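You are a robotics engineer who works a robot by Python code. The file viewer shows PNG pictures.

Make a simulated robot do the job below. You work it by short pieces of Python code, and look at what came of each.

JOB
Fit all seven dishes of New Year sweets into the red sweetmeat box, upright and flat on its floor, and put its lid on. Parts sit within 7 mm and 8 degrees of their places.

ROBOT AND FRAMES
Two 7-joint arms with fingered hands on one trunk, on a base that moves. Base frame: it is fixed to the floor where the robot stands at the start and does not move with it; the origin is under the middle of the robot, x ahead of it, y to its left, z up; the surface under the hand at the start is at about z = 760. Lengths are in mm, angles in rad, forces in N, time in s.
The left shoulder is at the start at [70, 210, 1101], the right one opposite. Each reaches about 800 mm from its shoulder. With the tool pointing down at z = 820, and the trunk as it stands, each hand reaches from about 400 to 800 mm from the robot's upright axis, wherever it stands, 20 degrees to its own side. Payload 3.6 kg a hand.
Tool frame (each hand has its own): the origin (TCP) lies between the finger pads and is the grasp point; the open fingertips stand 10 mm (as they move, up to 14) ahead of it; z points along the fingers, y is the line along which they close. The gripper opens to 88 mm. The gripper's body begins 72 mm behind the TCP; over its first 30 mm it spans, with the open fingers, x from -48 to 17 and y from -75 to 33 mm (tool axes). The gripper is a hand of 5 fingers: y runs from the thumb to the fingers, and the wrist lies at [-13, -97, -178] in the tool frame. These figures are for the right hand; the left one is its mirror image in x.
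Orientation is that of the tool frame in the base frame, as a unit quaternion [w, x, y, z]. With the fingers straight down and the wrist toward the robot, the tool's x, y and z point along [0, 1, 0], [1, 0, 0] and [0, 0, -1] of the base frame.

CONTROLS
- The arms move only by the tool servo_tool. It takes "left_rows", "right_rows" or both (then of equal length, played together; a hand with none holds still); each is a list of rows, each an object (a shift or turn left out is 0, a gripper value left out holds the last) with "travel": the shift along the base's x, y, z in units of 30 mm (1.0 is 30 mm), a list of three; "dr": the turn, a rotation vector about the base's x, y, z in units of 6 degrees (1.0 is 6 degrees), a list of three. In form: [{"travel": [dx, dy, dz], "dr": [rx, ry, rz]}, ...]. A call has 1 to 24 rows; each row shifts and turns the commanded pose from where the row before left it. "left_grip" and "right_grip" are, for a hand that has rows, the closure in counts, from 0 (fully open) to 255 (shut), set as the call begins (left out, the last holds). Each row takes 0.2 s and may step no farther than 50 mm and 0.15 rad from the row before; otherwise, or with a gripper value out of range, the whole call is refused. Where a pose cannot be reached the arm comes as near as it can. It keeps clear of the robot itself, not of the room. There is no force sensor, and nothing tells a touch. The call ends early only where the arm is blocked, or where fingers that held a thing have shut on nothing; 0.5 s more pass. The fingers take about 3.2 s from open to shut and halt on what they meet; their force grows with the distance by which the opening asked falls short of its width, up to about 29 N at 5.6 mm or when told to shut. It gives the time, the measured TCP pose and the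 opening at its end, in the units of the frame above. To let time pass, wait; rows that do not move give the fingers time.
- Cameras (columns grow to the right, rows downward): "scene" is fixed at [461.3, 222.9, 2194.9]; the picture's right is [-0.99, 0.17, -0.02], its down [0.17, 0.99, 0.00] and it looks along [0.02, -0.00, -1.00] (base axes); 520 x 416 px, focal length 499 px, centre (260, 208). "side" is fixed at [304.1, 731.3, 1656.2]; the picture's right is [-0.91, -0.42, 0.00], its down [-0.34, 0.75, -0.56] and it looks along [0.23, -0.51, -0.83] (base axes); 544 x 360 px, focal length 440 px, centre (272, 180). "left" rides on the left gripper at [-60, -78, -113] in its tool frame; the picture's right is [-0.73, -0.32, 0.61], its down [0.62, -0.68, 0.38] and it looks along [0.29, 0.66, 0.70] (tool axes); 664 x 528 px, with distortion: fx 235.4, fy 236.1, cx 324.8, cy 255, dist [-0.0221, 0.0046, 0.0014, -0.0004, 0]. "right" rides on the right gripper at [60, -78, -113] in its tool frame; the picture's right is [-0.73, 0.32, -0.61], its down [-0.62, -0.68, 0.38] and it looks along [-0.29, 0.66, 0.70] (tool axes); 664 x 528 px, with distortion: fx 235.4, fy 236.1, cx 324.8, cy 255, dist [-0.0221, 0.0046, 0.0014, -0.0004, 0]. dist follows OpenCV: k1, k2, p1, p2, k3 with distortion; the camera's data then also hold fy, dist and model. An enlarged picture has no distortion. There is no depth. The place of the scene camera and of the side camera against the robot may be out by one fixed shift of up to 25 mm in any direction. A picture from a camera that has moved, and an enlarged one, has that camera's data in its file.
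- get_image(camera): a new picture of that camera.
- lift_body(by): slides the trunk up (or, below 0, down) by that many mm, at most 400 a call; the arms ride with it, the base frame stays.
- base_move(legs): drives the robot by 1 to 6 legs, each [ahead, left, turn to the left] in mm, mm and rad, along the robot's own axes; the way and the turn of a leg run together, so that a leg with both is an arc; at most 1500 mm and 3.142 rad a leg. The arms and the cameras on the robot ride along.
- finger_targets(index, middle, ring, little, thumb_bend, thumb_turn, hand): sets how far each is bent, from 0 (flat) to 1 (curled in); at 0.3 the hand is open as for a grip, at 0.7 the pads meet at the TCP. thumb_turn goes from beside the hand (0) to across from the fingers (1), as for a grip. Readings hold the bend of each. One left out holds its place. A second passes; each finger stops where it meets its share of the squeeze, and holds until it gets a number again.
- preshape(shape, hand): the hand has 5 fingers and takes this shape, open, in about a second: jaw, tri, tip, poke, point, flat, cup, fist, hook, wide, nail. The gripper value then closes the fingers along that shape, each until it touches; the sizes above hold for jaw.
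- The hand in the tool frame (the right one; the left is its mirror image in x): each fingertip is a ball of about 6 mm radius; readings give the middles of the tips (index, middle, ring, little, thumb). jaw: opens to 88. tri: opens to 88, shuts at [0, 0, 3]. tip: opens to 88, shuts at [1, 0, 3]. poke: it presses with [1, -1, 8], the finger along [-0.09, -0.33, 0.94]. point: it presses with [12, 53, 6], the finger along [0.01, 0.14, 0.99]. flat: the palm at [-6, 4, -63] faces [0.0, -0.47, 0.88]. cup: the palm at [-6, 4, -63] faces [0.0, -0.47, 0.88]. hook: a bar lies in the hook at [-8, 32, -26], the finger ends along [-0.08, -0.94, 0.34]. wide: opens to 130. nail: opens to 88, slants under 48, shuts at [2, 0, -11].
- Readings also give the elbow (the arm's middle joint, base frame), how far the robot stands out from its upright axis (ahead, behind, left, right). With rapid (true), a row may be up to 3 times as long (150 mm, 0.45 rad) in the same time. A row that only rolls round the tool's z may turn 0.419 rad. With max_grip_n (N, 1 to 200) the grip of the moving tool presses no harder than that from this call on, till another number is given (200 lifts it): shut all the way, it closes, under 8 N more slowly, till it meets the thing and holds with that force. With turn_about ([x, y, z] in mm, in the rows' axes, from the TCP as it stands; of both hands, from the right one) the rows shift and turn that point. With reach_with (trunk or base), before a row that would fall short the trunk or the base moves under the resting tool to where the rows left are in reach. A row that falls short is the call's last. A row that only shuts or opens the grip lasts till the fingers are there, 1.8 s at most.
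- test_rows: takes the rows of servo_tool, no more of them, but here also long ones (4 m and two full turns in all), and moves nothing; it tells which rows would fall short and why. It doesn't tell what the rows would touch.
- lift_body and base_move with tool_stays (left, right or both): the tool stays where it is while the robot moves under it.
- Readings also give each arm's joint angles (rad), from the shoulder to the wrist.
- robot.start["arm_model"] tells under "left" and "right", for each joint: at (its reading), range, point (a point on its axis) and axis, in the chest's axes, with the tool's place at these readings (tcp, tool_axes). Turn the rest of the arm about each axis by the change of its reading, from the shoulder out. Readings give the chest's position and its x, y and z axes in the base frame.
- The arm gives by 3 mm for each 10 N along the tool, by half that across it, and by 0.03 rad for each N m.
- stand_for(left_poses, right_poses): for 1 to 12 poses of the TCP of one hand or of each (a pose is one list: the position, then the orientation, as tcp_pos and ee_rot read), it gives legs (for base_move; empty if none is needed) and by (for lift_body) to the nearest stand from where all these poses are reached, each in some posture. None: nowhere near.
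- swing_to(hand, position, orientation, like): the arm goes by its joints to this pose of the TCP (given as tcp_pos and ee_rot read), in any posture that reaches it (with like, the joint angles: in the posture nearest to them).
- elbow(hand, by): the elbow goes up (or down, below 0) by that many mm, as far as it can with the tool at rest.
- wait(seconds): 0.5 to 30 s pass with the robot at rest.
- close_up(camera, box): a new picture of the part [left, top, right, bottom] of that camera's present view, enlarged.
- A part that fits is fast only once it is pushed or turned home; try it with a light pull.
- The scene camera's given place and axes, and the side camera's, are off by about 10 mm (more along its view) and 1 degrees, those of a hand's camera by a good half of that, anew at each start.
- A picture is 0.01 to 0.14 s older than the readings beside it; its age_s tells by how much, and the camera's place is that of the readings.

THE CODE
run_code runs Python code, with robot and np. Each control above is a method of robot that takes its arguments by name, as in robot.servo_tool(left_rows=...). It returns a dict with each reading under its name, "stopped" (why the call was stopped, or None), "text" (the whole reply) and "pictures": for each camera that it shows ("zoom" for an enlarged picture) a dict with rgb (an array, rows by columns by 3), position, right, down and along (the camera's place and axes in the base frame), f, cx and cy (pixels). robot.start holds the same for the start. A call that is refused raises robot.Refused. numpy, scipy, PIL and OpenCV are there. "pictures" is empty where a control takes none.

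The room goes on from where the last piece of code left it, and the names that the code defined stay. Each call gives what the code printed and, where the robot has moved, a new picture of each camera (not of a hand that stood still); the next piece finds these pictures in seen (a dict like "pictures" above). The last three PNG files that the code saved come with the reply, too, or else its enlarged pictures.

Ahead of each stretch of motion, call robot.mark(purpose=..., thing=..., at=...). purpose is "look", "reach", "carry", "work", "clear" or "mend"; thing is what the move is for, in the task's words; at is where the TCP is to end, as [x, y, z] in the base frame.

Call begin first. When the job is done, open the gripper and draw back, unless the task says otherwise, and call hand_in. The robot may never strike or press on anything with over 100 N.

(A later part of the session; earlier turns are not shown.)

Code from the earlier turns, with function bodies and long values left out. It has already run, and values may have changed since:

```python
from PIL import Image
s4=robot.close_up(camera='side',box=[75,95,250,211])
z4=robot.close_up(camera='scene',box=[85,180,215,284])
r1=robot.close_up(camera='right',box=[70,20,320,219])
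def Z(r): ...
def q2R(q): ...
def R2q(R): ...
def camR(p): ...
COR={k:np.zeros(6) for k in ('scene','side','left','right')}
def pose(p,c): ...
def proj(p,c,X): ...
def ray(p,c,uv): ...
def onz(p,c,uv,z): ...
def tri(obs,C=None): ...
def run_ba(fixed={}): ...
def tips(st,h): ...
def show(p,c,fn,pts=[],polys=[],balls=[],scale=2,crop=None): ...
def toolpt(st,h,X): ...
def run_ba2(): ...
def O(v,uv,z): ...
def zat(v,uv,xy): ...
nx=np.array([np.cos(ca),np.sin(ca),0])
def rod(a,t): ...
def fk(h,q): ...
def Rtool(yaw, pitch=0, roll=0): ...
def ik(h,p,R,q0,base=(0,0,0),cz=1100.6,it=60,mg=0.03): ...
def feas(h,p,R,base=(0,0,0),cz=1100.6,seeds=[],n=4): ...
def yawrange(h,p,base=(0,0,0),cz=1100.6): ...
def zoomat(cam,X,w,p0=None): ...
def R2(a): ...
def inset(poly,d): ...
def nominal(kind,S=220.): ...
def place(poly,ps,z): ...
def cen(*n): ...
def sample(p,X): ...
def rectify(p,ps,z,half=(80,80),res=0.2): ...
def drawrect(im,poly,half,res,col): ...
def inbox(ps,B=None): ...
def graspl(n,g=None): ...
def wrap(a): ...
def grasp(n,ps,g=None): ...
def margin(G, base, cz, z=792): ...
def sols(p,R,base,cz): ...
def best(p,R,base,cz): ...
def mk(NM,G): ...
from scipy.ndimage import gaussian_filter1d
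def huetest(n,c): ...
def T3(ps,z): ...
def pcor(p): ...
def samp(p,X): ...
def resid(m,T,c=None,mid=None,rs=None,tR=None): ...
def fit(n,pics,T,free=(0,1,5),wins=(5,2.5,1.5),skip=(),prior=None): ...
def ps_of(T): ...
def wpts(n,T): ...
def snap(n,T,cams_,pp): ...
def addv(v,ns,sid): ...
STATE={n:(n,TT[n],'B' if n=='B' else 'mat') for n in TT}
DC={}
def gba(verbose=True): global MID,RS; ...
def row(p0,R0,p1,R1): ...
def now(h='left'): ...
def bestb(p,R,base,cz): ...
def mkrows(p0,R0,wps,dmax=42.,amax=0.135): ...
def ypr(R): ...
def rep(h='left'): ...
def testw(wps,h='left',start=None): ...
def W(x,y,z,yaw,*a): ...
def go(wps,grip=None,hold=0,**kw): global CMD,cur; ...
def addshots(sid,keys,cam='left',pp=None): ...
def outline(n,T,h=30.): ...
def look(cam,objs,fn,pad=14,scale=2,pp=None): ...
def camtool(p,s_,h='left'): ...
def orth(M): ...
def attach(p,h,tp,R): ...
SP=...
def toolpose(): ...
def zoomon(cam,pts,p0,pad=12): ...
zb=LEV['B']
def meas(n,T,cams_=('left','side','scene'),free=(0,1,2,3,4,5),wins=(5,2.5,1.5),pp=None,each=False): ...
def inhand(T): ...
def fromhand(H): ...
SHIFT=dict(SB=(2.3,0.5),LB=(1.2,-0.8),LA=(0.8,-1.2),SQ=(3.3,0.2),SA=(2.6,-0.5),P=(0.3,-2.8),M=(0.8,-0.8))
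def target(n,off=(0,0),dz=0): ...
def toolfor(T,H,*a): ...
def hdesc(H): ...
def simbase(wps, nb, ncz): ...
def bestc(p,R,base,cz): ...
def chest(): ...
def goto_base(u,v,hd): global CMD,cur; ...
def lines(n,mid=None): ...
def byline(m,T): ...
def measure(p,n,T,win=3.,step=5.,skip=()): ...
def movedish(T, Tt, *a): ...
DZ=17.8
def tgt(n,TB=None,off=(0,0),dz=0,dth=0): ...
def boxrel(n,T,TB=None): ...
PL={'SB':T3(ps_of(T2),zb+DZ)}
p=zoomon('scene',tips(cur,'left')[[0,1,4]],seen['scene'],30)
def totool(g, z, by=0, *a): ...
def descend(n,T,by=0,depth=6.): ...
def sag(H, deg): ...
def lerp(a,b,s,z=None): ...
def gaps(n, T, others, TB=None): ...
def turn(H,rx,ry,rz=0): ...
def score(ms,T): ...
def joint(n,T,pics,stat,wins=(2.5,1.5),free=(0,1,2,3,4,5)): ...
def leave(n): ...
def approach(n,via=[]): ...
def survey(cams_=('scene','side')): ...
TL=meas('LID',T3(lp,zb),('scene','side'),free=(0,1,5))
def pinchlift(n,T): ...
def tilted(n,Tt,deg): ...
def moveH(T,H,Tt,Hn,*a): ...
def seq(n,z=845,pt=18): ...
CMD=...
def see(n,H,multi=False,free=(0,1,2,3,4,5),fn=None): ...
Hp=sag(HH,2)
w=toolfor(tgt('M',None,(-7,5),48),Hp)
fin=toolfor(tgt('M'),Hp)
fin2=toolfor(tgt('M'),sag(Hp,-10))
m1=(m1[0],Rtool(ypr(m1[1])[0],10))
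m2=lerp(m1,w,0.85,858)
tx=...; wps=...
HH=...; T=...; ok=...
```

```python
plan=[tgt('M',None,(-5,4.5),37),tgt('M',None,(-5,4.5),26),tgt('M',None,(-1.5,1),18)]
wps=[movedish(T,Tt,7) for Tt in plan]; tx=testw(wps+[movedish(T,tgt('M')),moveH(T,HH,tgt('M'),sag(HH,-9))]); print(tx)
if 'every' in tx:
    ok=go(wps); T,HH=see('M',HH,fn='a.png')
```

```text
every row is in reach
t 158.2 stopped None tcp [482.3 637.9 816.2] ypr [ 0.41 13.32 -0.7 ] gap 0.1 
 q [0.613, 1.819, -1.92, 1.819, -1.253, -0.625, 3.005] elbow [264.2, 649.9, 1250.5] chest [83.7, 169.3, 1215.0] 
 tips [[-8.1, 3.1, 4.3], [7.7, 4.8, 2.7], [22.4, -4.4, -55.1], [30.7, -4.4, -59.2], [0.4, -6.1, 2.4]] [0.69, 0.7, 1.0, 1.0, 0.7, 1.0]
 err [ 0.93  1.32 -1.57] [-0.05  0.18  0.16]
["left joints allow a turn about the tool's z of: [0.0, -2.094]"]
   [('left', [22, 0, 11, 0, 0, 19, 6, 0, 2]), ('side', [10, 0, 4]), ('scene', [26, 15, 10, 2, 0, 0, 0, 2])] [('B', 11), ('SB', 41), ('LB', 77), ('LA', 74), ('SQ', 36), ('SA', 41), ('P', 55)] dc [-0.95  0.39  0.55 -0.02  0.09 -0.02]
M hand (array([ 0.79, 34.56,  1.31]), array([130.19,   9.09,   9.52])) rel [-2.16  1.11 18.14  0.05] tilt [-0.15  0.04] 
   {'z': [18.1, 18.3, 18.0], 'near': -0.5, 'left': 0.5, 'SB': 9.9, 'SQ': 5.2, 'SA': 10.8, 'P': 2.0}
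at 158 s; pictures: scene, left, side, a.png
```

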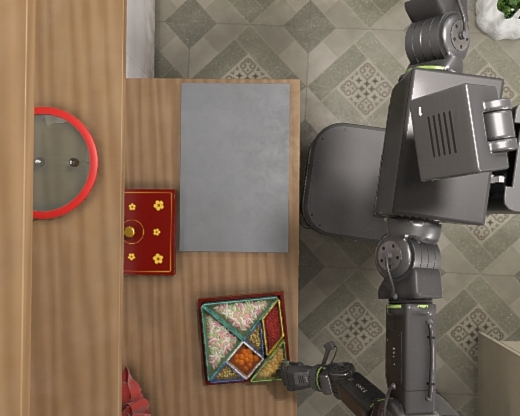

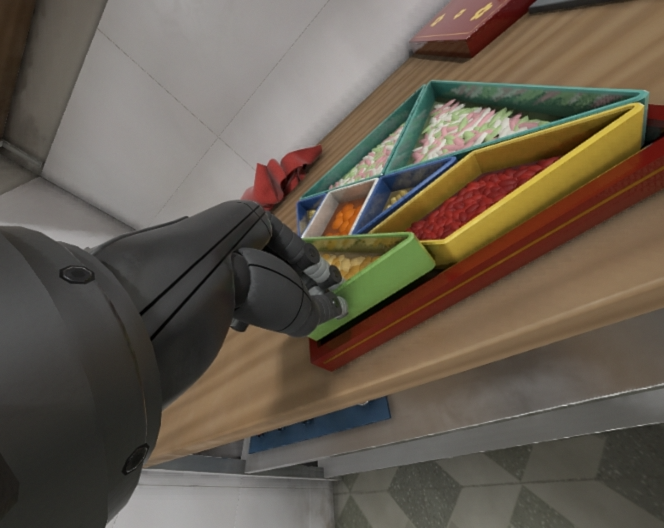

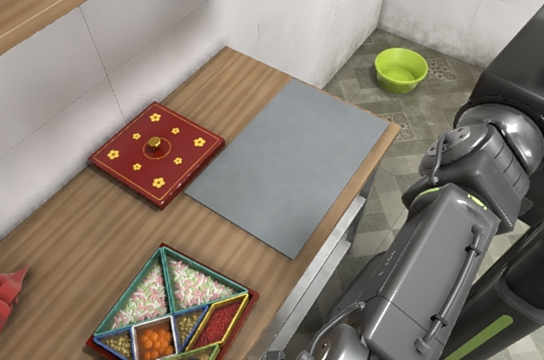

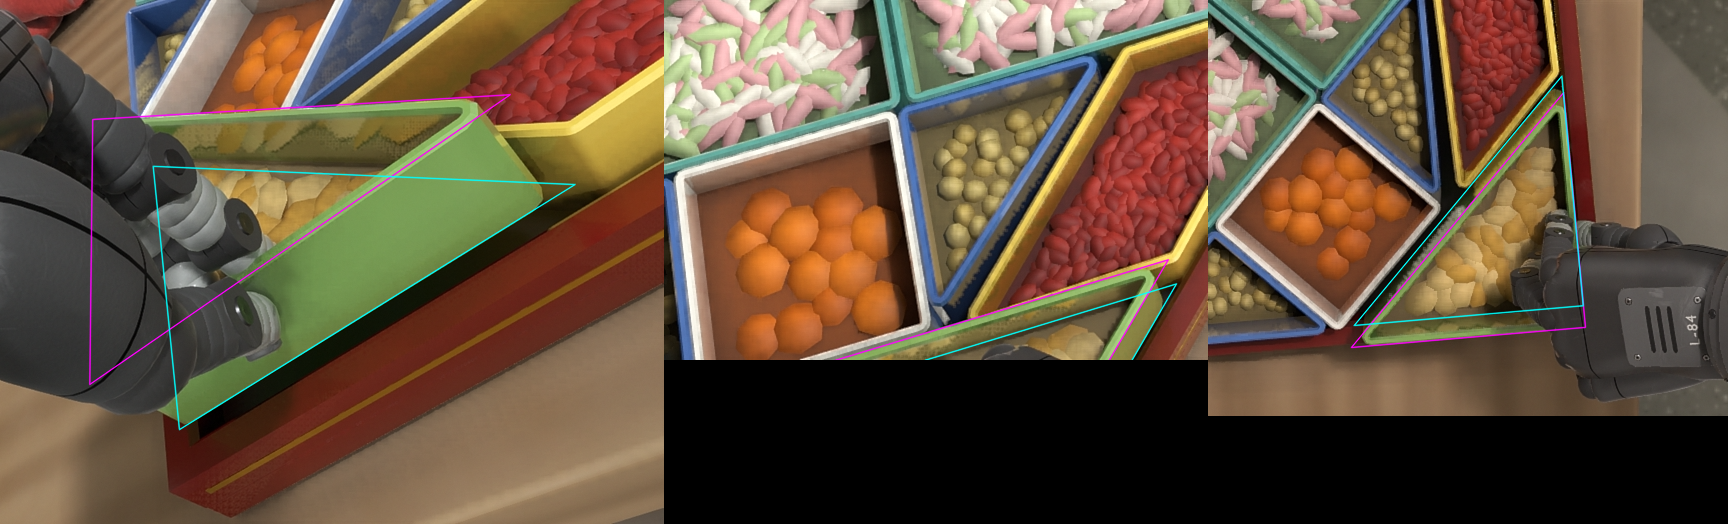

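```python
wps=[movedish(T,tgt('M',None,(0,0),15.5),2.5),movedish(T,tgt('M',None,(0,0),3),4.2),moveH(T,HH,tgt('M',None,(0,0),0.8),sag(HH,-7),3)]
tx=testw(wps); print(tx)
if 'every' in tx: ok=go(wps); T,HH=see('M',sag(HH,-7),fn='a.png')
```

```text
every row is in reach
t 160.6 stopped None tcp [485.6 635.7 797.8] ypr [ 0.28  6.49 -0.67] gap 0.1 
 q [0.613, 1.785, -1.864, 1.784, -1.162, -0.457, 2.941] elbow [274.0, 647.9, 1240.6] chest [83.3, 169.0, 1215.0] 
 tips [[-8.1, 3.1, 4.3], [7.7, 4.0, 2.8], [22.4, -4.4, -55.1], [30.7, -4.4, -59.2], [0.4, -6.1, 2.4]] [0.69, 0.71, 1.0, 1.0, 0.7, 1.0]
 err [ 1.01  0.69 -2.9 ] [-0.06 -0.14  0.19]
["left joints allow a turn about the tool's z of: [0.0, -2.443]"]
   [('left', [21, 0, 11, 0, 0, 0, 1]), ('side', [15, 0, 4, 0, 0, 3, 7]), ('scene', [26, 13, 12, 0, 0, 0, 0, 3])] [('B', 15), ('SB', 38), ('LB', 76), ('LA', 75), ('SQ', 45), ('SA', 41), ('P', 63)] dc [-0.58  0.43  0.06 -0.04  0.07 -0.05]
M hand (array([ 1.52, 34.2 , -3.18]), array([131.7 ,   4.94,   4.03])) rel [ 0.42 -0.44  0.08  0.96] tilt [-0.14 -0.26] 
   {'z': [-0.3, 0.4, 0.2], 'near': 1.6, 'left': 1.0, 'SB': 8.3, 'SQ': 2.5, 'SA': 8.0, 'P': -1.0}
at 161 s; pictures: scene, left, side, a.png
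```

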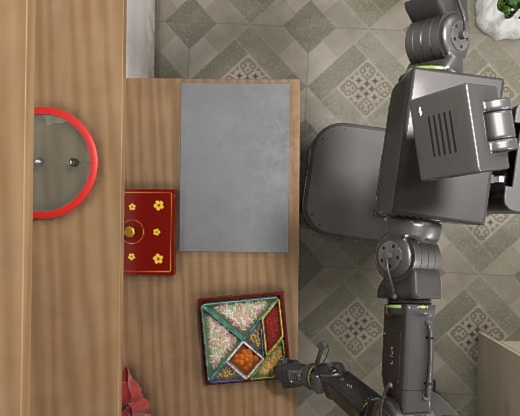

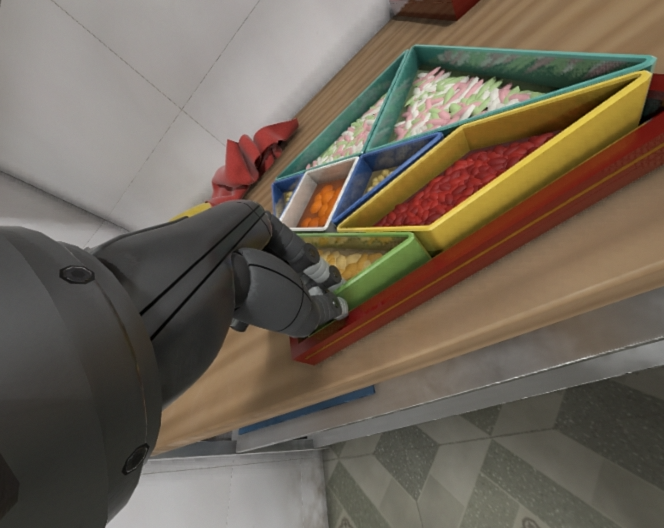

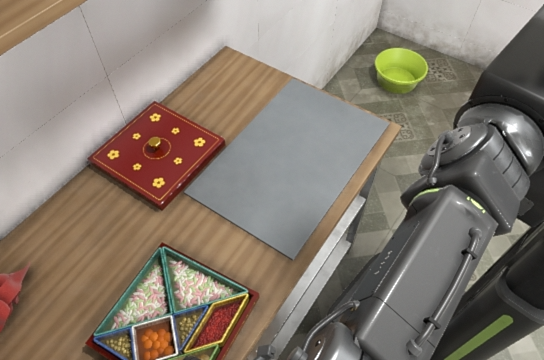

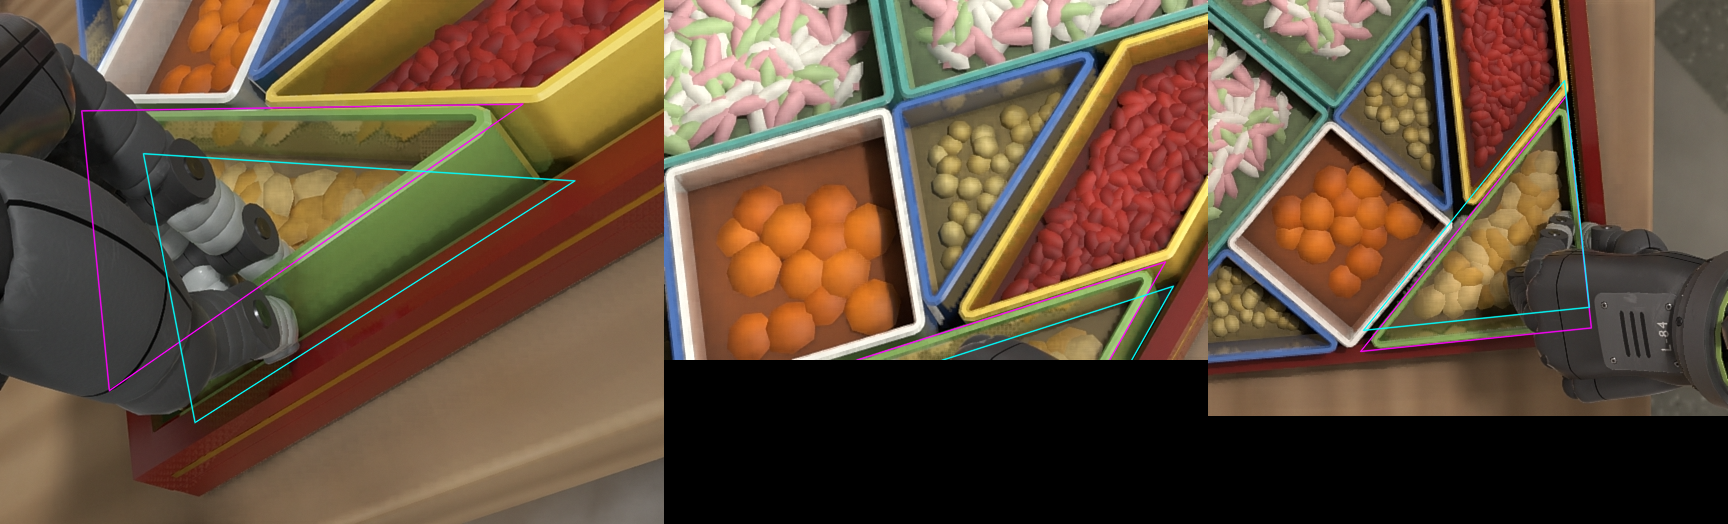

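```python
PL['M']=T3(ps_of(T),zb+DZ)
if leave('M'):
    ok=go([(CMD[0]+[0,0,14],CMD[1],7),(CMD[0]+[0,0,40],CMD[1],26)])
pp={c:robot.get_image(camera=c)['pictures'][c] for c in ('left','side','scene')}
TL=meas('LID',TL,('scene','side'),free=(0,1,5),pp=pp)
kp=TL[0]+np.array([[0,0,0],[0,0,28.]])
def ring(c,r,z): a=np.linspace(0,2*np.pi,40); return np.c_[c[0]+r*np.cos(a),c[1]+r*np.sin(a),np.full(40,c[2]+z)]
ims=[]
for c in pp:
    p=zoomon(c,kp,pp[c],8); u=proj(p,COR[c],TL[0]+[0,0,14])[0].astype(int); x0,y0=max(0,u[0]-(150 if c=='left' else 60)),max(0,u[1]-(150 if c=='left' else 60)); sz=300 if c=='left' else 120
    im=show(p,COR[c],None,polys=[ring(TL[0],15,24),ring(TL[0],15,17),ring(TL[0],7,0)],scale=2 if c=='left' else 5,crop=(x0,y0,x0+sz,y0+sz)); ims.append(np.pad(im,((0,600-im.shape[0]),(0,0),(0,0))))
Image.fromarray(np.hstack(ims)).save('a.png')
p=attach(dict(Z(r1)),'right',*SP['r0']); _=show(p,COR['right']+DC['r0'],'b.png',polys=[ring(TL[0],15,24),ring(TL[0],15,17),ring(TL[0],7,0)],scale=6,crop=(350,170,470,290))
```

```text
t 162.4 stopped None tcp [484.9 635.9 797.6] ypr [ 0.28  6.49 -0.67] gap 20.2 
 q [0.613, 1.784, -1.864, 1.782, -1.162, -0.457, 2.941] elbow [272.8, 652.1, 1239.5] chest [83.4, 169.0, 1215.0] 
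 tips [[-7.1, 16.1, 3.1], [6.8, 15.4, 2.9], [20.9, -5.0, -47.0], [30.5, -7.3, -53.4], [-0.2, -16.3, 2.3]] [0.61, 0.62, 0.96, 0.97, 0.61, 1.0]
 err [ 0.31  0.89 -3.1 ] [-0.06 -0.14  0.19]
["left joints allow a turn about the tool's z of: [0.0, -2.443]"]
t 163.6 stopped None tcp [485.  636.4 837.1] ypr [ 0.28  6.49 -0.67] gap 20.2 
 q [0.616, 1.908, -1.798, 1.885, -1.136, -0.382, 2.897] elbow [252.2, 649.3, 1272.6] chest [83.4, 169.9, 1214.2] 
 tips [[-7.1, 16.1, 3.1], [6.8, 15.4, 2.9], [20.9, -5.0, -47.0], [31.3, -6.2, -51.8], [-0.2, -16.3, 2.3]] [0.61, 0.62, 0.95, 0.96, 0.61, 1.0]
 err [ 0.41  1.39 -3.6 ] [-0.06 -0.14  0.19]
["left joints allow a turn about the tool's z of: [0.0, -2.443]"]
LID [853.54 215.46 786.85] -9.65 tilt [0. 0.] [('scene', [23, 14, 0, 13], 0.2), ('side', [21, 23, 23, 23], 0.38)]
Traceback (most recent call last):
  File "code81", line 11, in <module>
    p=zoomon(c,kp,pp[c],8); u=proj(p,COR[c],TL[0]+[0,0,14])[0].astype(int); x0,y0=max(0,u[0]-(150 if c=='left' else 60)),max(0,u[1]-(150 if c=='left' else 60)); sz=300 if c=='left' else 120
                              ~~~~^^^^^^^^^^^^^^^^^^^^^^^^^
  File "code6", line 17, in proj
    t,R=pose(p,c); Y=(np.atleast_2d(X)-t)@R
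        ~~~~^^^^^
  File "code6", line 15, in pose
    R=camR(p); return np.array(p['position'])+R@c[:3], R@Rot.from_rotvec(np.radians(c[3:])).as_matrix()
  File "code6", line 11, in camR
    M=np.array([p['right'],p['down'],p['along']]).T
                ~^^^^^^^^^
TypeError: 'NoneType' object is not subscriptable
at 164 s; pictures: scene, left, side, 907_zoom.png, 908_zoom.png
```

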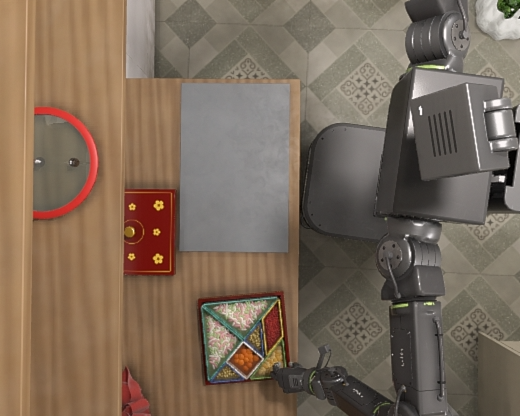

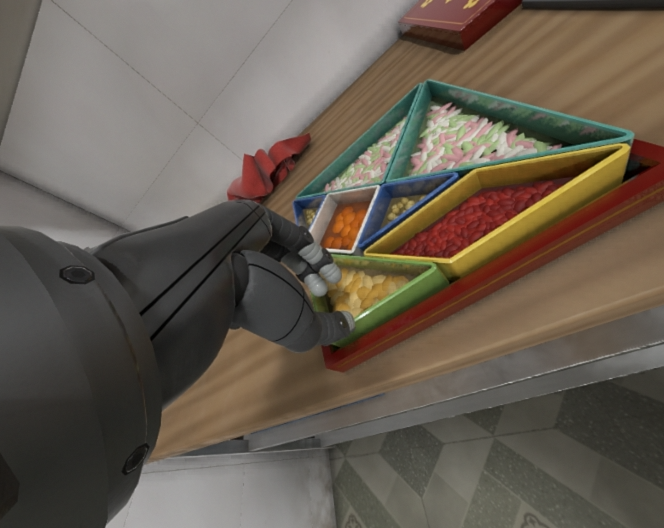

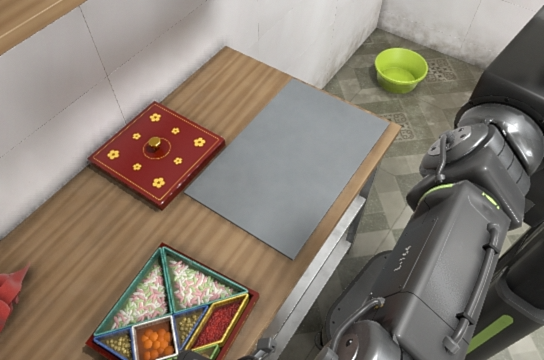

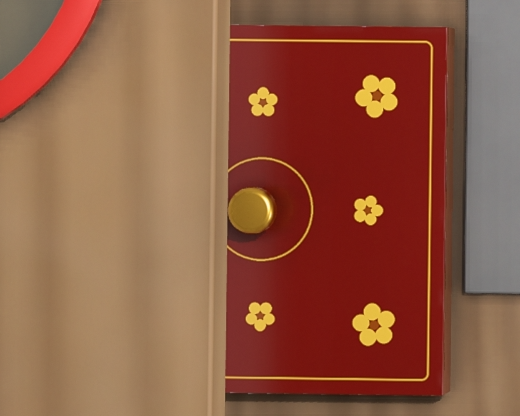

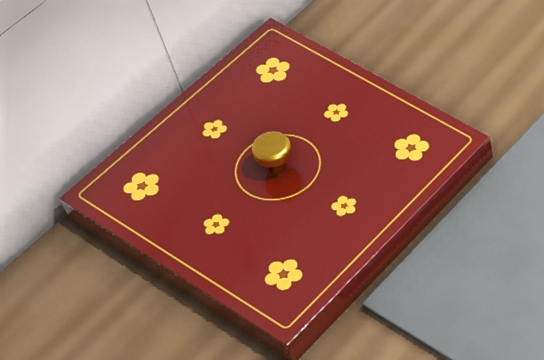

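```python
cp,h0=chest(); nb=(cp[0],cp[1],h0); LY=-10
robot.mark(purpose='reach',thing='lid',at=[853.5,215.5,806])
via=W(760,290,845+85,LY)
rest=[W(853.5,215.5,835,LY),W(853.5,215.5,803,LY),W(853.5,215.5,880,LY),W(587,560.5,880,LY+6),W(587,560.5,828,LY+6)]
tx=testw([via]+simbase(rest,nb,cp[2]-85)); print(tx,[bestc(w[0],w[1],nb,cp[2]-85)[::3] for w in rest])
if 'every' in tx:
    ok=go([via],grip=105)
    if ok:
        cur=robot.lift_body(by=-85); rep(); CMD=list(now())
        survey()
        pp={c:robot.get_image(camera=c)['pictures'][c] for c in ('left','side','scene')}
        p=zoomon('left',kp,pp['left'],30)
        _=show(p,COR['left'],'a.png',polys=[ring(TL[0],15,24),ring(TL[0],15,17),ring(TL[0],7,0)],scale=1)
        p=zoomon('scene',wpts('B',STATE['B'][1]),pp['scene'],6); _=show(p,COR['scene'],'b.png',scale=2)
        p=zoomon('side',wpts('B',STATE['B'][1]),pp['side'],6); _=show(p,COR['side'],'c.png',scale=2)
```

```text
every row is in reach [(39, 572), (39, 580), (36, 565), (17, 370), (22, 384)]
t 166.9 stopped None tcp [762.6 289.3 927. ] ypr [-9.98  0.09 -0.07] gap 51.0 
 q [0.723, 0.757, -0.606, 1.538, 0.635, -1.244, 0.553] elbow [434.0, 491.8, 1057.6] chest [85.9, 167.6, 1214.3] 
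 tips [[-6.9, 31.8, 3.0], [7.5, 30.5, 3.0], [20.9, -5.0, -47.0], [31.3, -6.2, -51.8], [-0.5, -32.4, 1.9]] [0.47, 0.47, 0.95, 0.96, 0.47, 1.0]
 err [ 2.6 -0.7 -3. ] [-0.09 -0.07  0.02]
["left joints allow a turn about the tool's z of: [1.396, -0.349]"]
t 168.5 stopped None tcp [763.7 291.1 843.4] ypr [-9.98  0.09 -0.07] gap 51.0 
 q [0.735, 0.771, -0.628, 1.536, 0.648, -1.232, 0.564] elbow [434.0, 491.7, 975.5] chest [85.7, 168.2, 1130.6] 
 tips [[-6.9, 31.8, 3.0], [7.5, 30.5, 3.0], [20.9, -5.0, -47.0], [31.3, -6.2, -51.8], [-0.5, -32.4, 1.9]] [0.47, 0.47, 0.95, 0.96, 0.47, 1.0]
box [587.02 560.56  -3.78] [[10, 7, 23, 23], [5, 13, 18, 4]]
SB [ 1.41  0.36 -0.   -0.26] True [[17, 12, 12], [13, 10, 12]] {'z': [0.0, 0.0, 0.0], 'far': 5.7, 'left': 1.1, 'LB': 1.2, 'SQ': 0.3, 'M': 8.2}
LB [ 0.9  -0.47 -0.    0.16] True [[20, 27, 27], [20, 27, 27]] {'z': [0.0, 0.0, 0.0], 'far': 0.5, 'left': 7.5, 'right': 6.8, 'SB': 1.2, 'LA': 1.8, 'SQ': 0.6, 'SA': 0.8}
LA [ 0.15 -1.21 -0.    0.57] True [[5, 27, 8], [13, 27, 18]] {'z': [0.0, 0.0, 0.0], 'far': 6.7, 'near': 7.6, 'right': -0.5, 'LB': 1.8, 'SQ': 5.0, 'SA': 0.2, 'P': 0.8}
SQ [ 2.79  0.51 -0.   -0.09] True [[12, 12, 12, 12], [12, 12, 11, 3]] {'z': [0.0, 0.0, 0.0, 0.0], 'left': 2.8, 'SB': 0.3, 'LB': 0.6, 'LA': 5.0, 'SA': 0.6, 'P': 10.8, 'M': 2.4}
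SA [ 3.37  1.02 -0.   -0.18] True [[15, 9, 12], [17, 12, 12]] {'z': [0.0, 0.0, 0.0], 'LB': 0.8, 'LA': 0.2, 'SQ': 0.5, 'P': 4.1, 'M': 7.9}
P [ 0.47 -1.64 -0.    1.16] True [[0, 13, 11], [4, 18, 12, 12]] {'z': [0.0, 0.0, 0.0, 0.0], 'near': 1.7, 'right': 5.0, 'LA': 0.4, 'SQ': 10.8, 'SA': 3.8, 'M': 0.7}
M [ 0.58 -0.5  -0.    0.77] True [[26, 18, 17], [15, 0, 4]] {'z': [0.0, 0.0, 0.0], 'near': 1.8, 'left': 1.3, 'SB': 8.0, 'SQ': 2.3, 'SA': 7.8, 'P': 0.6}
at 168 s; pictures: scene, right, left, side, a.png, b.png, c.png
```

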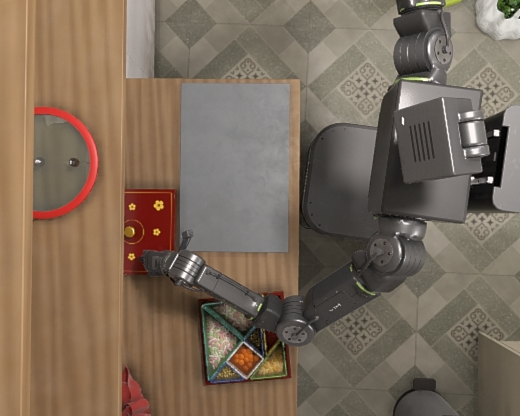

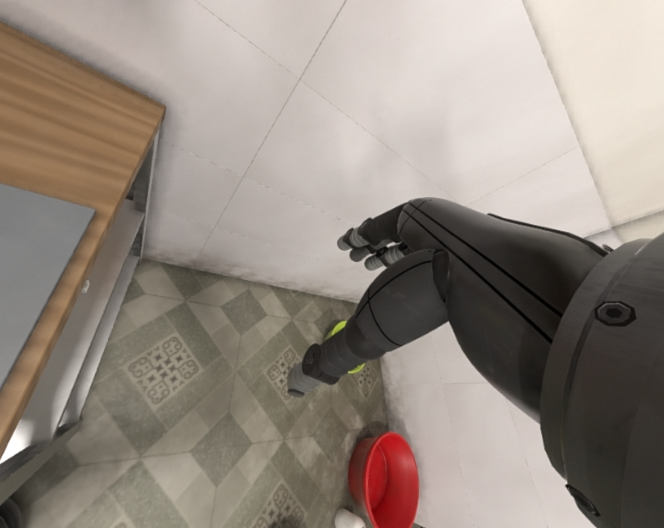

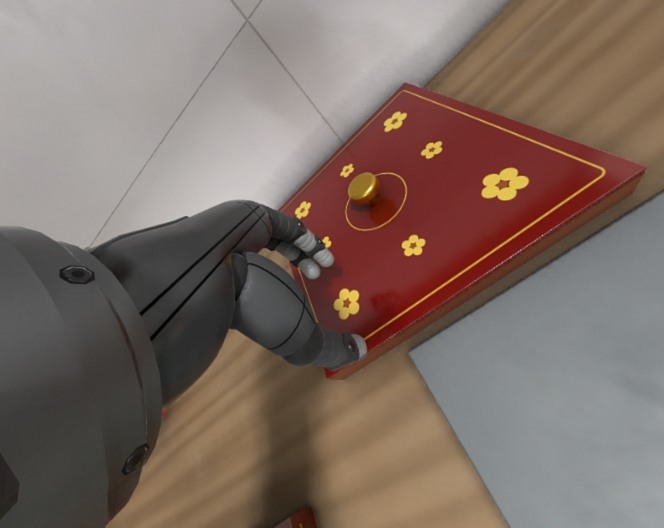

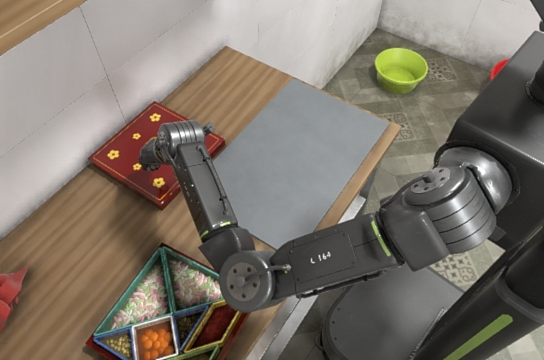

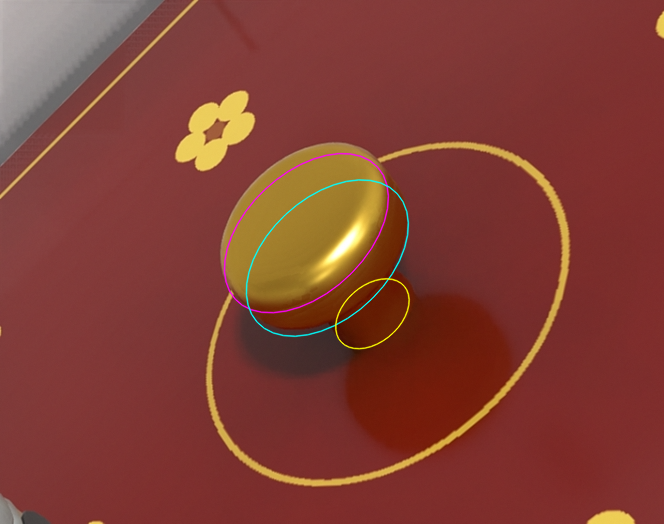

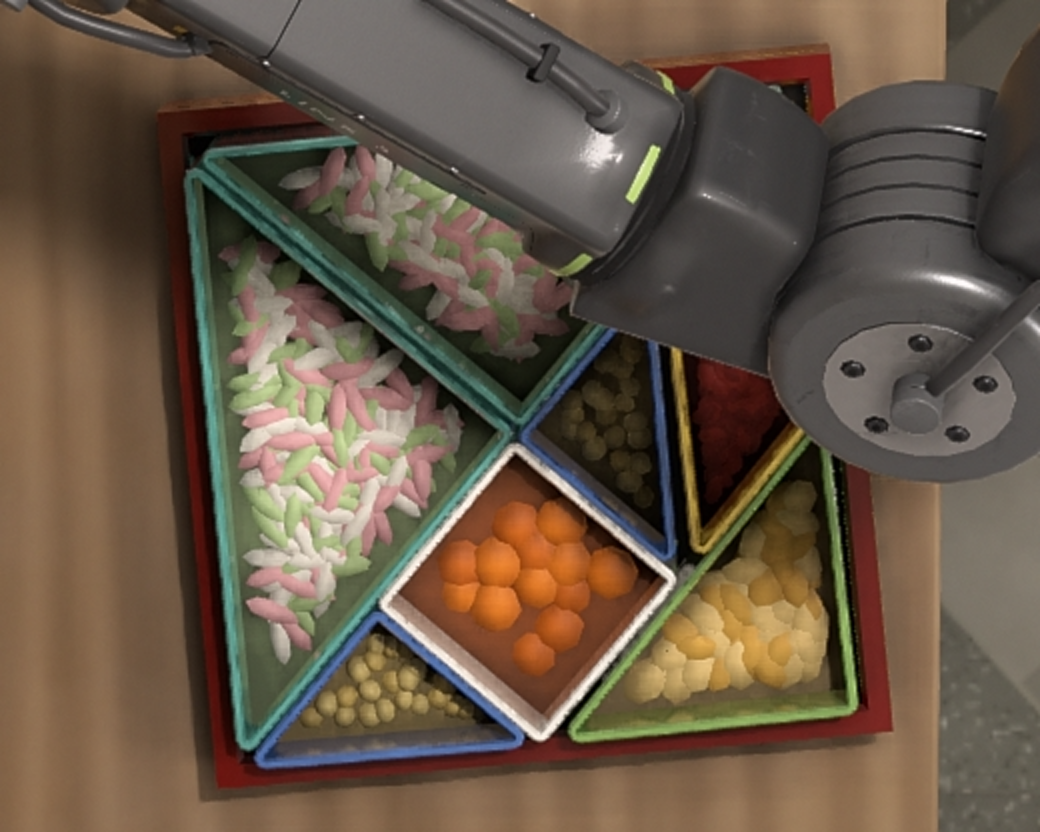

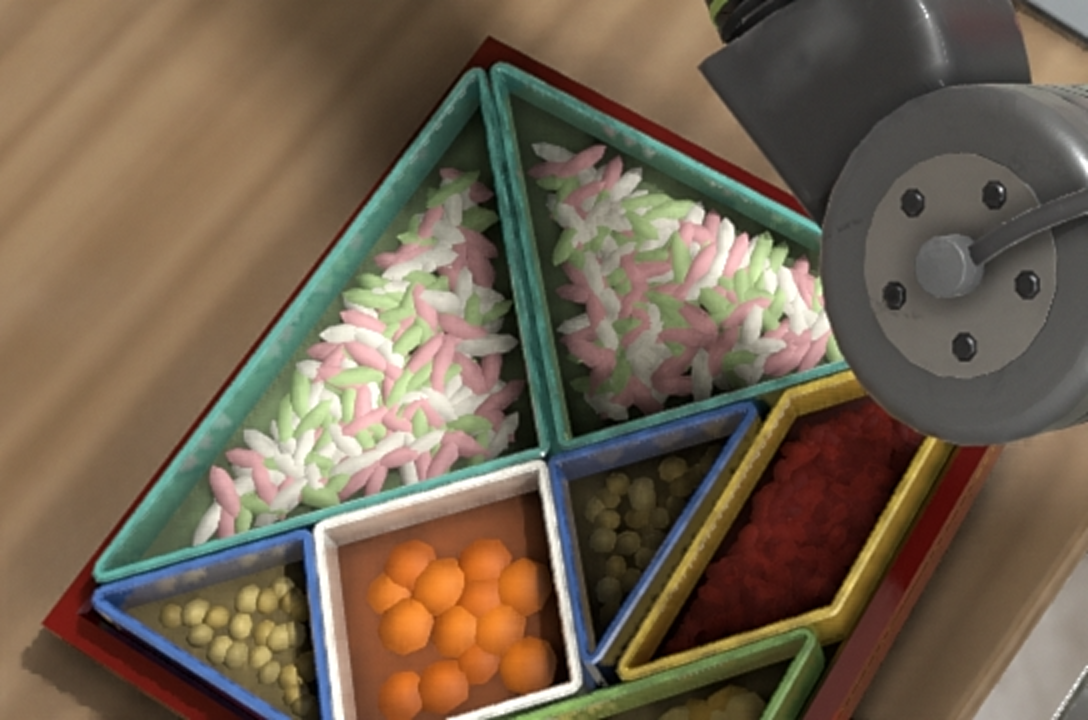

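```python
ok=go([W(TL[0][0],TL[0][1],832,LY,32)],hold=1)
T=meas('LID',TL,('left',),free=(0,1,2,5))
pp=robot.get_image(camera='left')['pictures']; p=zoomon('left',kp,pp['left'],40)
_=show(p,COR['left'],'a.png',polys=[ring(T[0],15,21),ring(T[0],12,26),ring(T[0],33.5,0)],balls=tips(cur,'left')[[0,1,4]],scale=2)
print(inhand(T)[0])
```

```text
t 169.9 stopped None tcp [852.5 220.  830.5] ypr [-9.98 -0.07 -0.09] gap 51.0 
 q [1.042, 0.401, -0.709, 0.86, 0.574, -1.056, 0.375] elbow [491.8, 372.8, 1003.9] chest [85.9, 168.1, 1130.7] 
 tips [[-6.9, 31.8, 3.0], [7.5, 30.5, 3.0], [20.9, -5.0, -47.0], [31.3, -6.2, -51.8], [-0.5, -32.4, 1.9]] [0.47, 0.47, 0.95, 0.96, 0.47, 1.0]
 err [-1.04  4.54 -1.5 ] [-0.07  0.09  0.02]
["left joints allow a turn about the tool's z of: [0.524, -0.873]"]
LID [852.83 216.18 785.21] -9.79 tilt [0. 0.] [('left', [2, 18, 14, 11], 0.07)]
[-3.64  1.04 45.29]
at 170 s; pictures: scene, left, side, a.png
```

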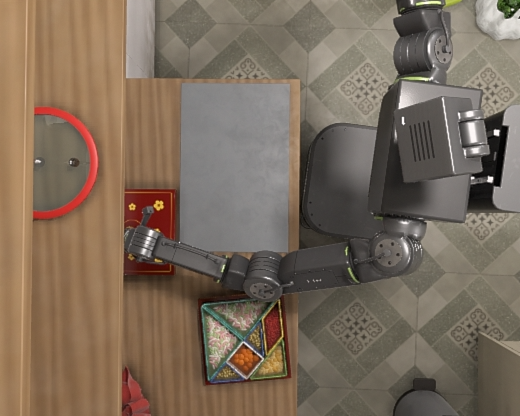

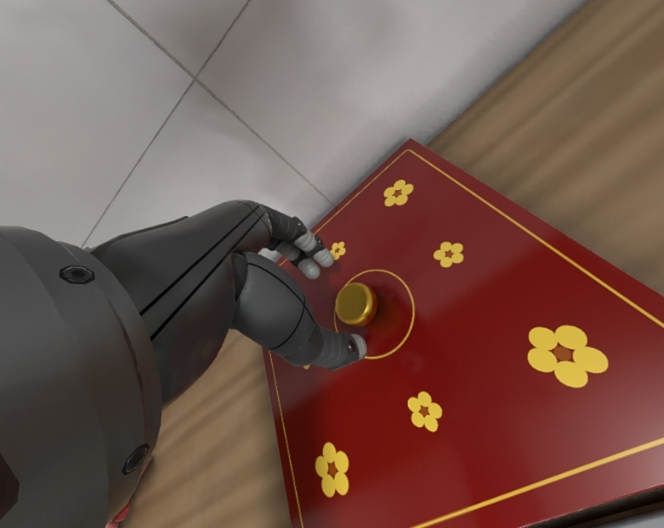

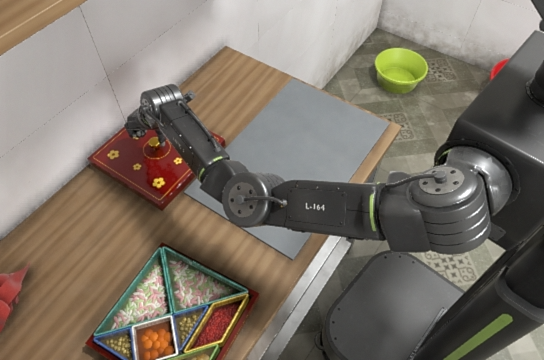

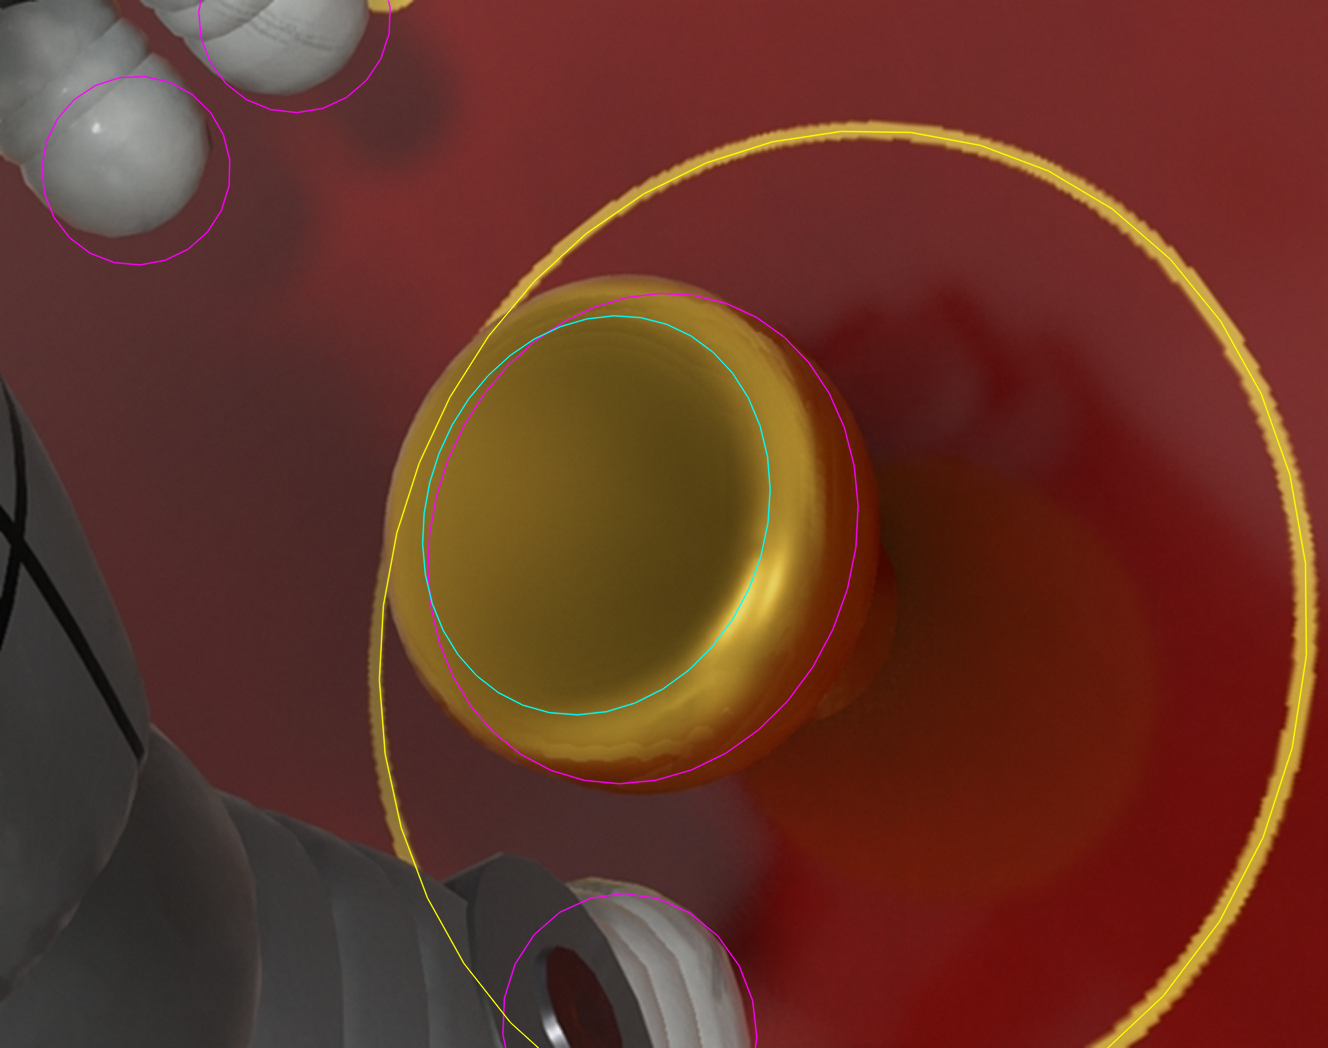

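```python
GLH=111.5
_l3=lines
def lines(n,mid=None):
    if n=='GL':
        pl=np.c_[nominal('B')*GLH/121,np.zeros(4)]; return pl,np.roll(pl,-1,0)
    return _l3(n,mid)
_m3=measure
def measure(p,n,T,win=3.,step=5.,skip=()):
    if n!='GL': return _m3(p,n,T,win,step,skip)
    A,B=lines(n); t,Rc=pose(p,pcor(p)); out=[]
    for i in range(4):
        a=T[1]@A[i]+T[0]; b=T[1]@B[i]+T[0]; L=np.linalg.norm(b-a); e=(b-a)/L; X=a+np.arange(10,L-9,8)[:,None]*e
        X=X[(X-t)@Rc[:,2]>0.4*np.linalg.norm(X-t,axis=1)]
        if not len(X): continue
        w=np.cross(e,X[0]-t); w/=np.linalg.norm(w); sg=1 if w@np.cross(e,T[1][:,2])>0 else -1; w*=sg; o=np.arange(-win-3,win+3.01,0.1)
        col=samp(p,X[:,None,None,:]+np.linspace(-2,2,5)[None,:,None,None]*e+o[None,None,:,None]*w).mean(1); f=gaussian_filter1d(col@[0.3,1,-0.8],5,axis=1)
        sc=f-np.maximum(np.roll(f,22,1),np.roll(f,-22,1))
        for k in range(len(X)):
            if np.isnan(f[k]).any(): continue
            red=col[k,:,0]>1.5*col[k,:,1]; ss=np.where(np.roll(red,22)&np.roll(red,-22),sc[k],0)[30:-30]; j=np.argmax(ss)
            if ss[j]<20 or j in(0,len(ss)-1): continue
            uv=proj(p,pcor(p),X[k]+o[30+j]*w)[0]; out.append([i,uv[0],uv[1],sg,0])
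    out=np.array(out).reshape(-1,5); d=(ray(p,pcor(p),out[:,1:3])[1]@Rc) if len(out) else np.zeros((0,3))
    return dict(p=p,n=n,i=out[:,0].astype(int),uv=out[:,1:3],sg=out[:,3],r=out[:,4],d=d)
ps4=dict(Z(s4),cam='side'); pz4=dict(Z(z4),cam='scene')
for _ in range(2):
    Tg,info,ms=fit('GL',[ps4,pz4],TL,free=(0,1,2,5),wins=(4,3)); GLH+=np.mean(np.concatenate([resid(m,Tg) for m in ms]))
Tg,info,ms=fit('GL',[ps4,pz4],TL,free=(0,1,2,5)); print(GLH,Tg[0],ps_of(Tg),info)
T=meas('GL',T,('left',),free=(0,1,2,5)); print(inhand(T)[0])
g=np.r_[T[0][:2],LY]
ok=go([totool(g,T[0][2]+36,-0.5,5),totool(g,T[0][2]+18,-0.5,4.6)],hold=1)
T=meas('GL',T,('left',),free=(0,1,2,5)); print(inhand(T)[0])
pp=robot.get_image(camera='left')['pictures']; p=zoomon('left',kp,pp['left'],45)
_=show(p,COR['left'],'a.png',polys=[ring(T[0],15.5,22),ring(T[0],12,28),ring(T[0],33.5,0)],balls=tips(cur,'left')[[0,1,4]],scale=1)
```

```text
110.94423105758055 [853.29 215.23 787.13] [853.29 215.23  -9.73] [('side', [26, 26, 26, 26], 0.1), ('scene', [26, 16, 0, 16], 0.1)]
GL [852.41 216.08 786.03] -9.79 tilt [0. 0.] [('left', [10, 22, 17, 15], 0.09)]
[-3.81  0.65 44.48]
t 172.4 stopped None tcp [851.8 213.3 805.5] ypr [-9.98  0.09 -0.07] gap 51.0 
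 q [1.028, 0.361, -0.714, 0.778, 0.557, -0.981, 0.368] elbow [488.1, 358.8, 996.8] chest [84.4, 167.5, 1128.7] 
 tips [[-6.9, 31.8, 3.0], [7.5, 30.5, 3.0], [20.9, -5.0, -47.0], [31.3, -6.2, -51.8], [-0.5, -32.4, 1.9]] [0.47, 0.47, 0.95, 0.96, 0.47, 1.0]
 err [-1.16  1.67 -0.03] [-0.16  0.01  0.04]
["left joints allow a turn about the tool's z of: [0.524, -0.698]"]
GL [851.03 215.42 788.65] -9.82 tilt [0. 0.] [('left', [2, 22, 15, 16], 0.02)]
[ 1.97 -1.16 16.85]
at 172 s; pictures: scene, left, side, a.png
```

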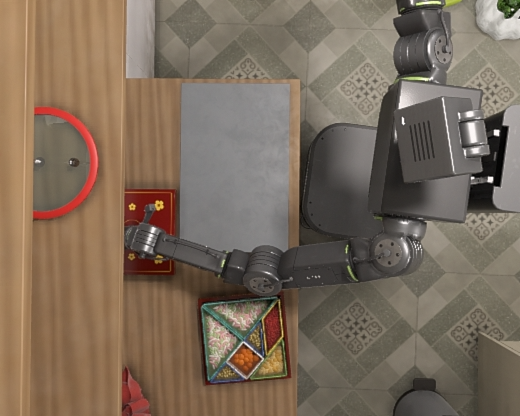

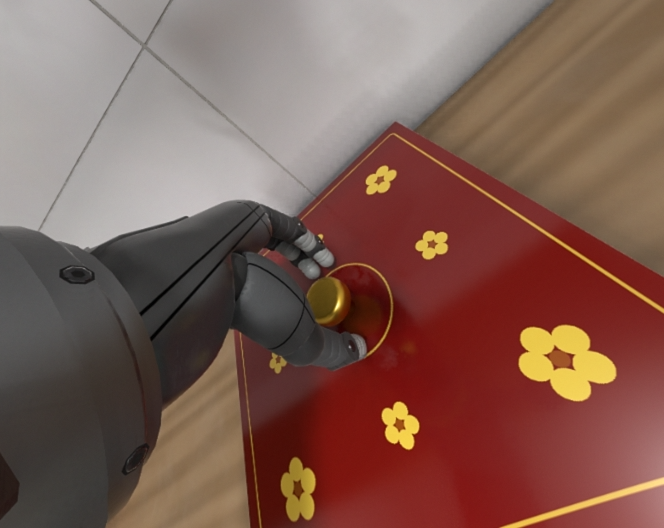

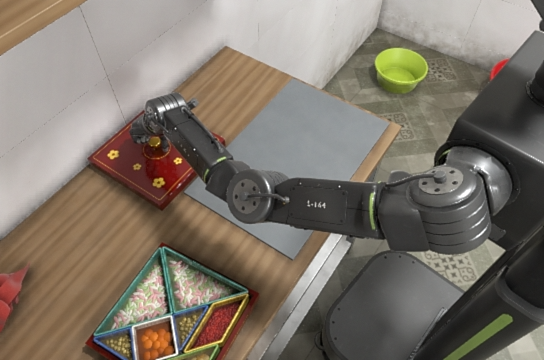

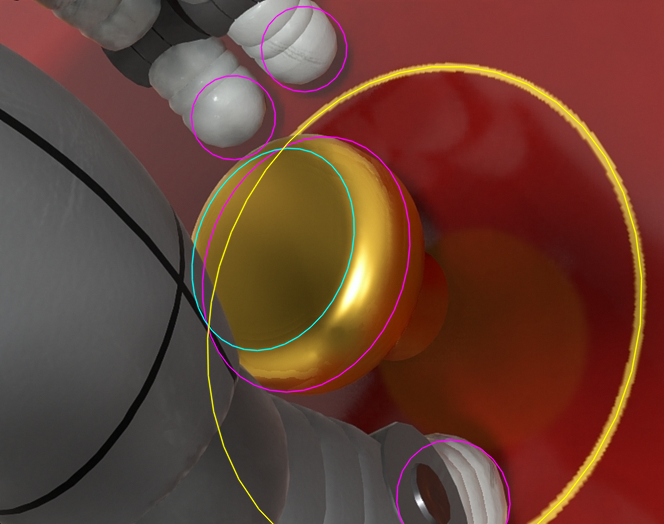

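```python
ok=go([(CMD[0]+CMD[1]@[1.7,-1.4,-0.7],CMD[1])],grip=255,hold=6)
T=meas('GL',T,('left',),wins=(8,4,2)); HL=inhand(T); print(hdesc(HL))
if ok and 12<cur['left_finger_gap']<34:
    robot.mark(purpose='carry',thing='lid',at=[587,560.5,828])
    ok=go([(CMD[0]-3*nx+[0,0,14],CMD[1],7),(CMD[0]-14*nx+[0,0,40],CMD[1],14)])
    T=meas('GL',fromhand(HL),('left',),wins=(10,6,3,2)); HL=inhand(T); print(hdesc(HL))
    T2=meas('GL',T,('side','scene'),wins=(5,2))
```

```text
t 174.3 stopped None tcp [853.  214.6 804.3] ypr [-9.82  0.16  0.01] gap 18.4 
 q [1.018, 0.372, -0.714, 0.805, 0.553, -0.99, 0.377] elbow [484.4, 361.0, 997.0] chest [84.7, 167.5, 1128.7] 
 tips [[-7.7, 12.1, 1.1], [11.1, 6.3, -1.0], [21.0, -4.5, -50.0], [30.1, -5.8, -55.2], [-2.3, -5.9, -1.3]] [0.67, 0.71, 0.97, 0.98, 0.62, 1.0]
 err [ 1.12  1.06 -1.93] [-0.09 -0.07  0.21]
["left joints allow a turn about the tool's z of: [0.524, -0.698]"]
GL [856.04 215.3  797.45] -10.49 tilt [ 4.91 -0.91] [('left', [0, 21, 15, 15], 0.0)]
(array([1.21, 2.86, 6.86]), array([-0.68, -5.16, -0.01]))
t 175.9 stopped None tcp [837.7 216.3 844.1] ypr [-9.82  0.09 -0.07] gap 14.2 
 q [1.0, 0.443, -0.695, 1.019, 0.553, -1.143, 0.436] elbow [485.4, 386.6, 997.2] chest [84.9, 167.7, 1128.7] 
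 tips [[-4.1, 13.7, 2.2], [8.9, 4.4, 0.9], [20.7, -3.1, -54.5], [29.9, -3.5, -58.4], [-2.6, -7.2, -0.3]] [0.64, 0.71, 1.0, 1.0, 0.64, 1.0]
 err [-0.37  0.45 -2.13] [-0.16  0.01  0.21]
["left joints allow a turn about the tool's z of: [0.873, -1.047]"]
GL [841.03 213.9  837.56] -18.92 tilt [ 3.85 -1.11] [('left', [0, 20, 18, 14], 0.0)]
(array([-1.79,  3.68,  6.55]), array([-9.11, -4.1 , -0.14]))
GL [842.36 213.35 837.1 ] -18.92 tilt [ 4.01 -1.33] [('side', [14, 6, 13, 26], 0.02), ('scene', [17, 18, 0, 13], 0.1)]
at 176 s; pictures: scene, left, side, 957_zoom.png, 960_zoom.png, 961_zoom.png
```

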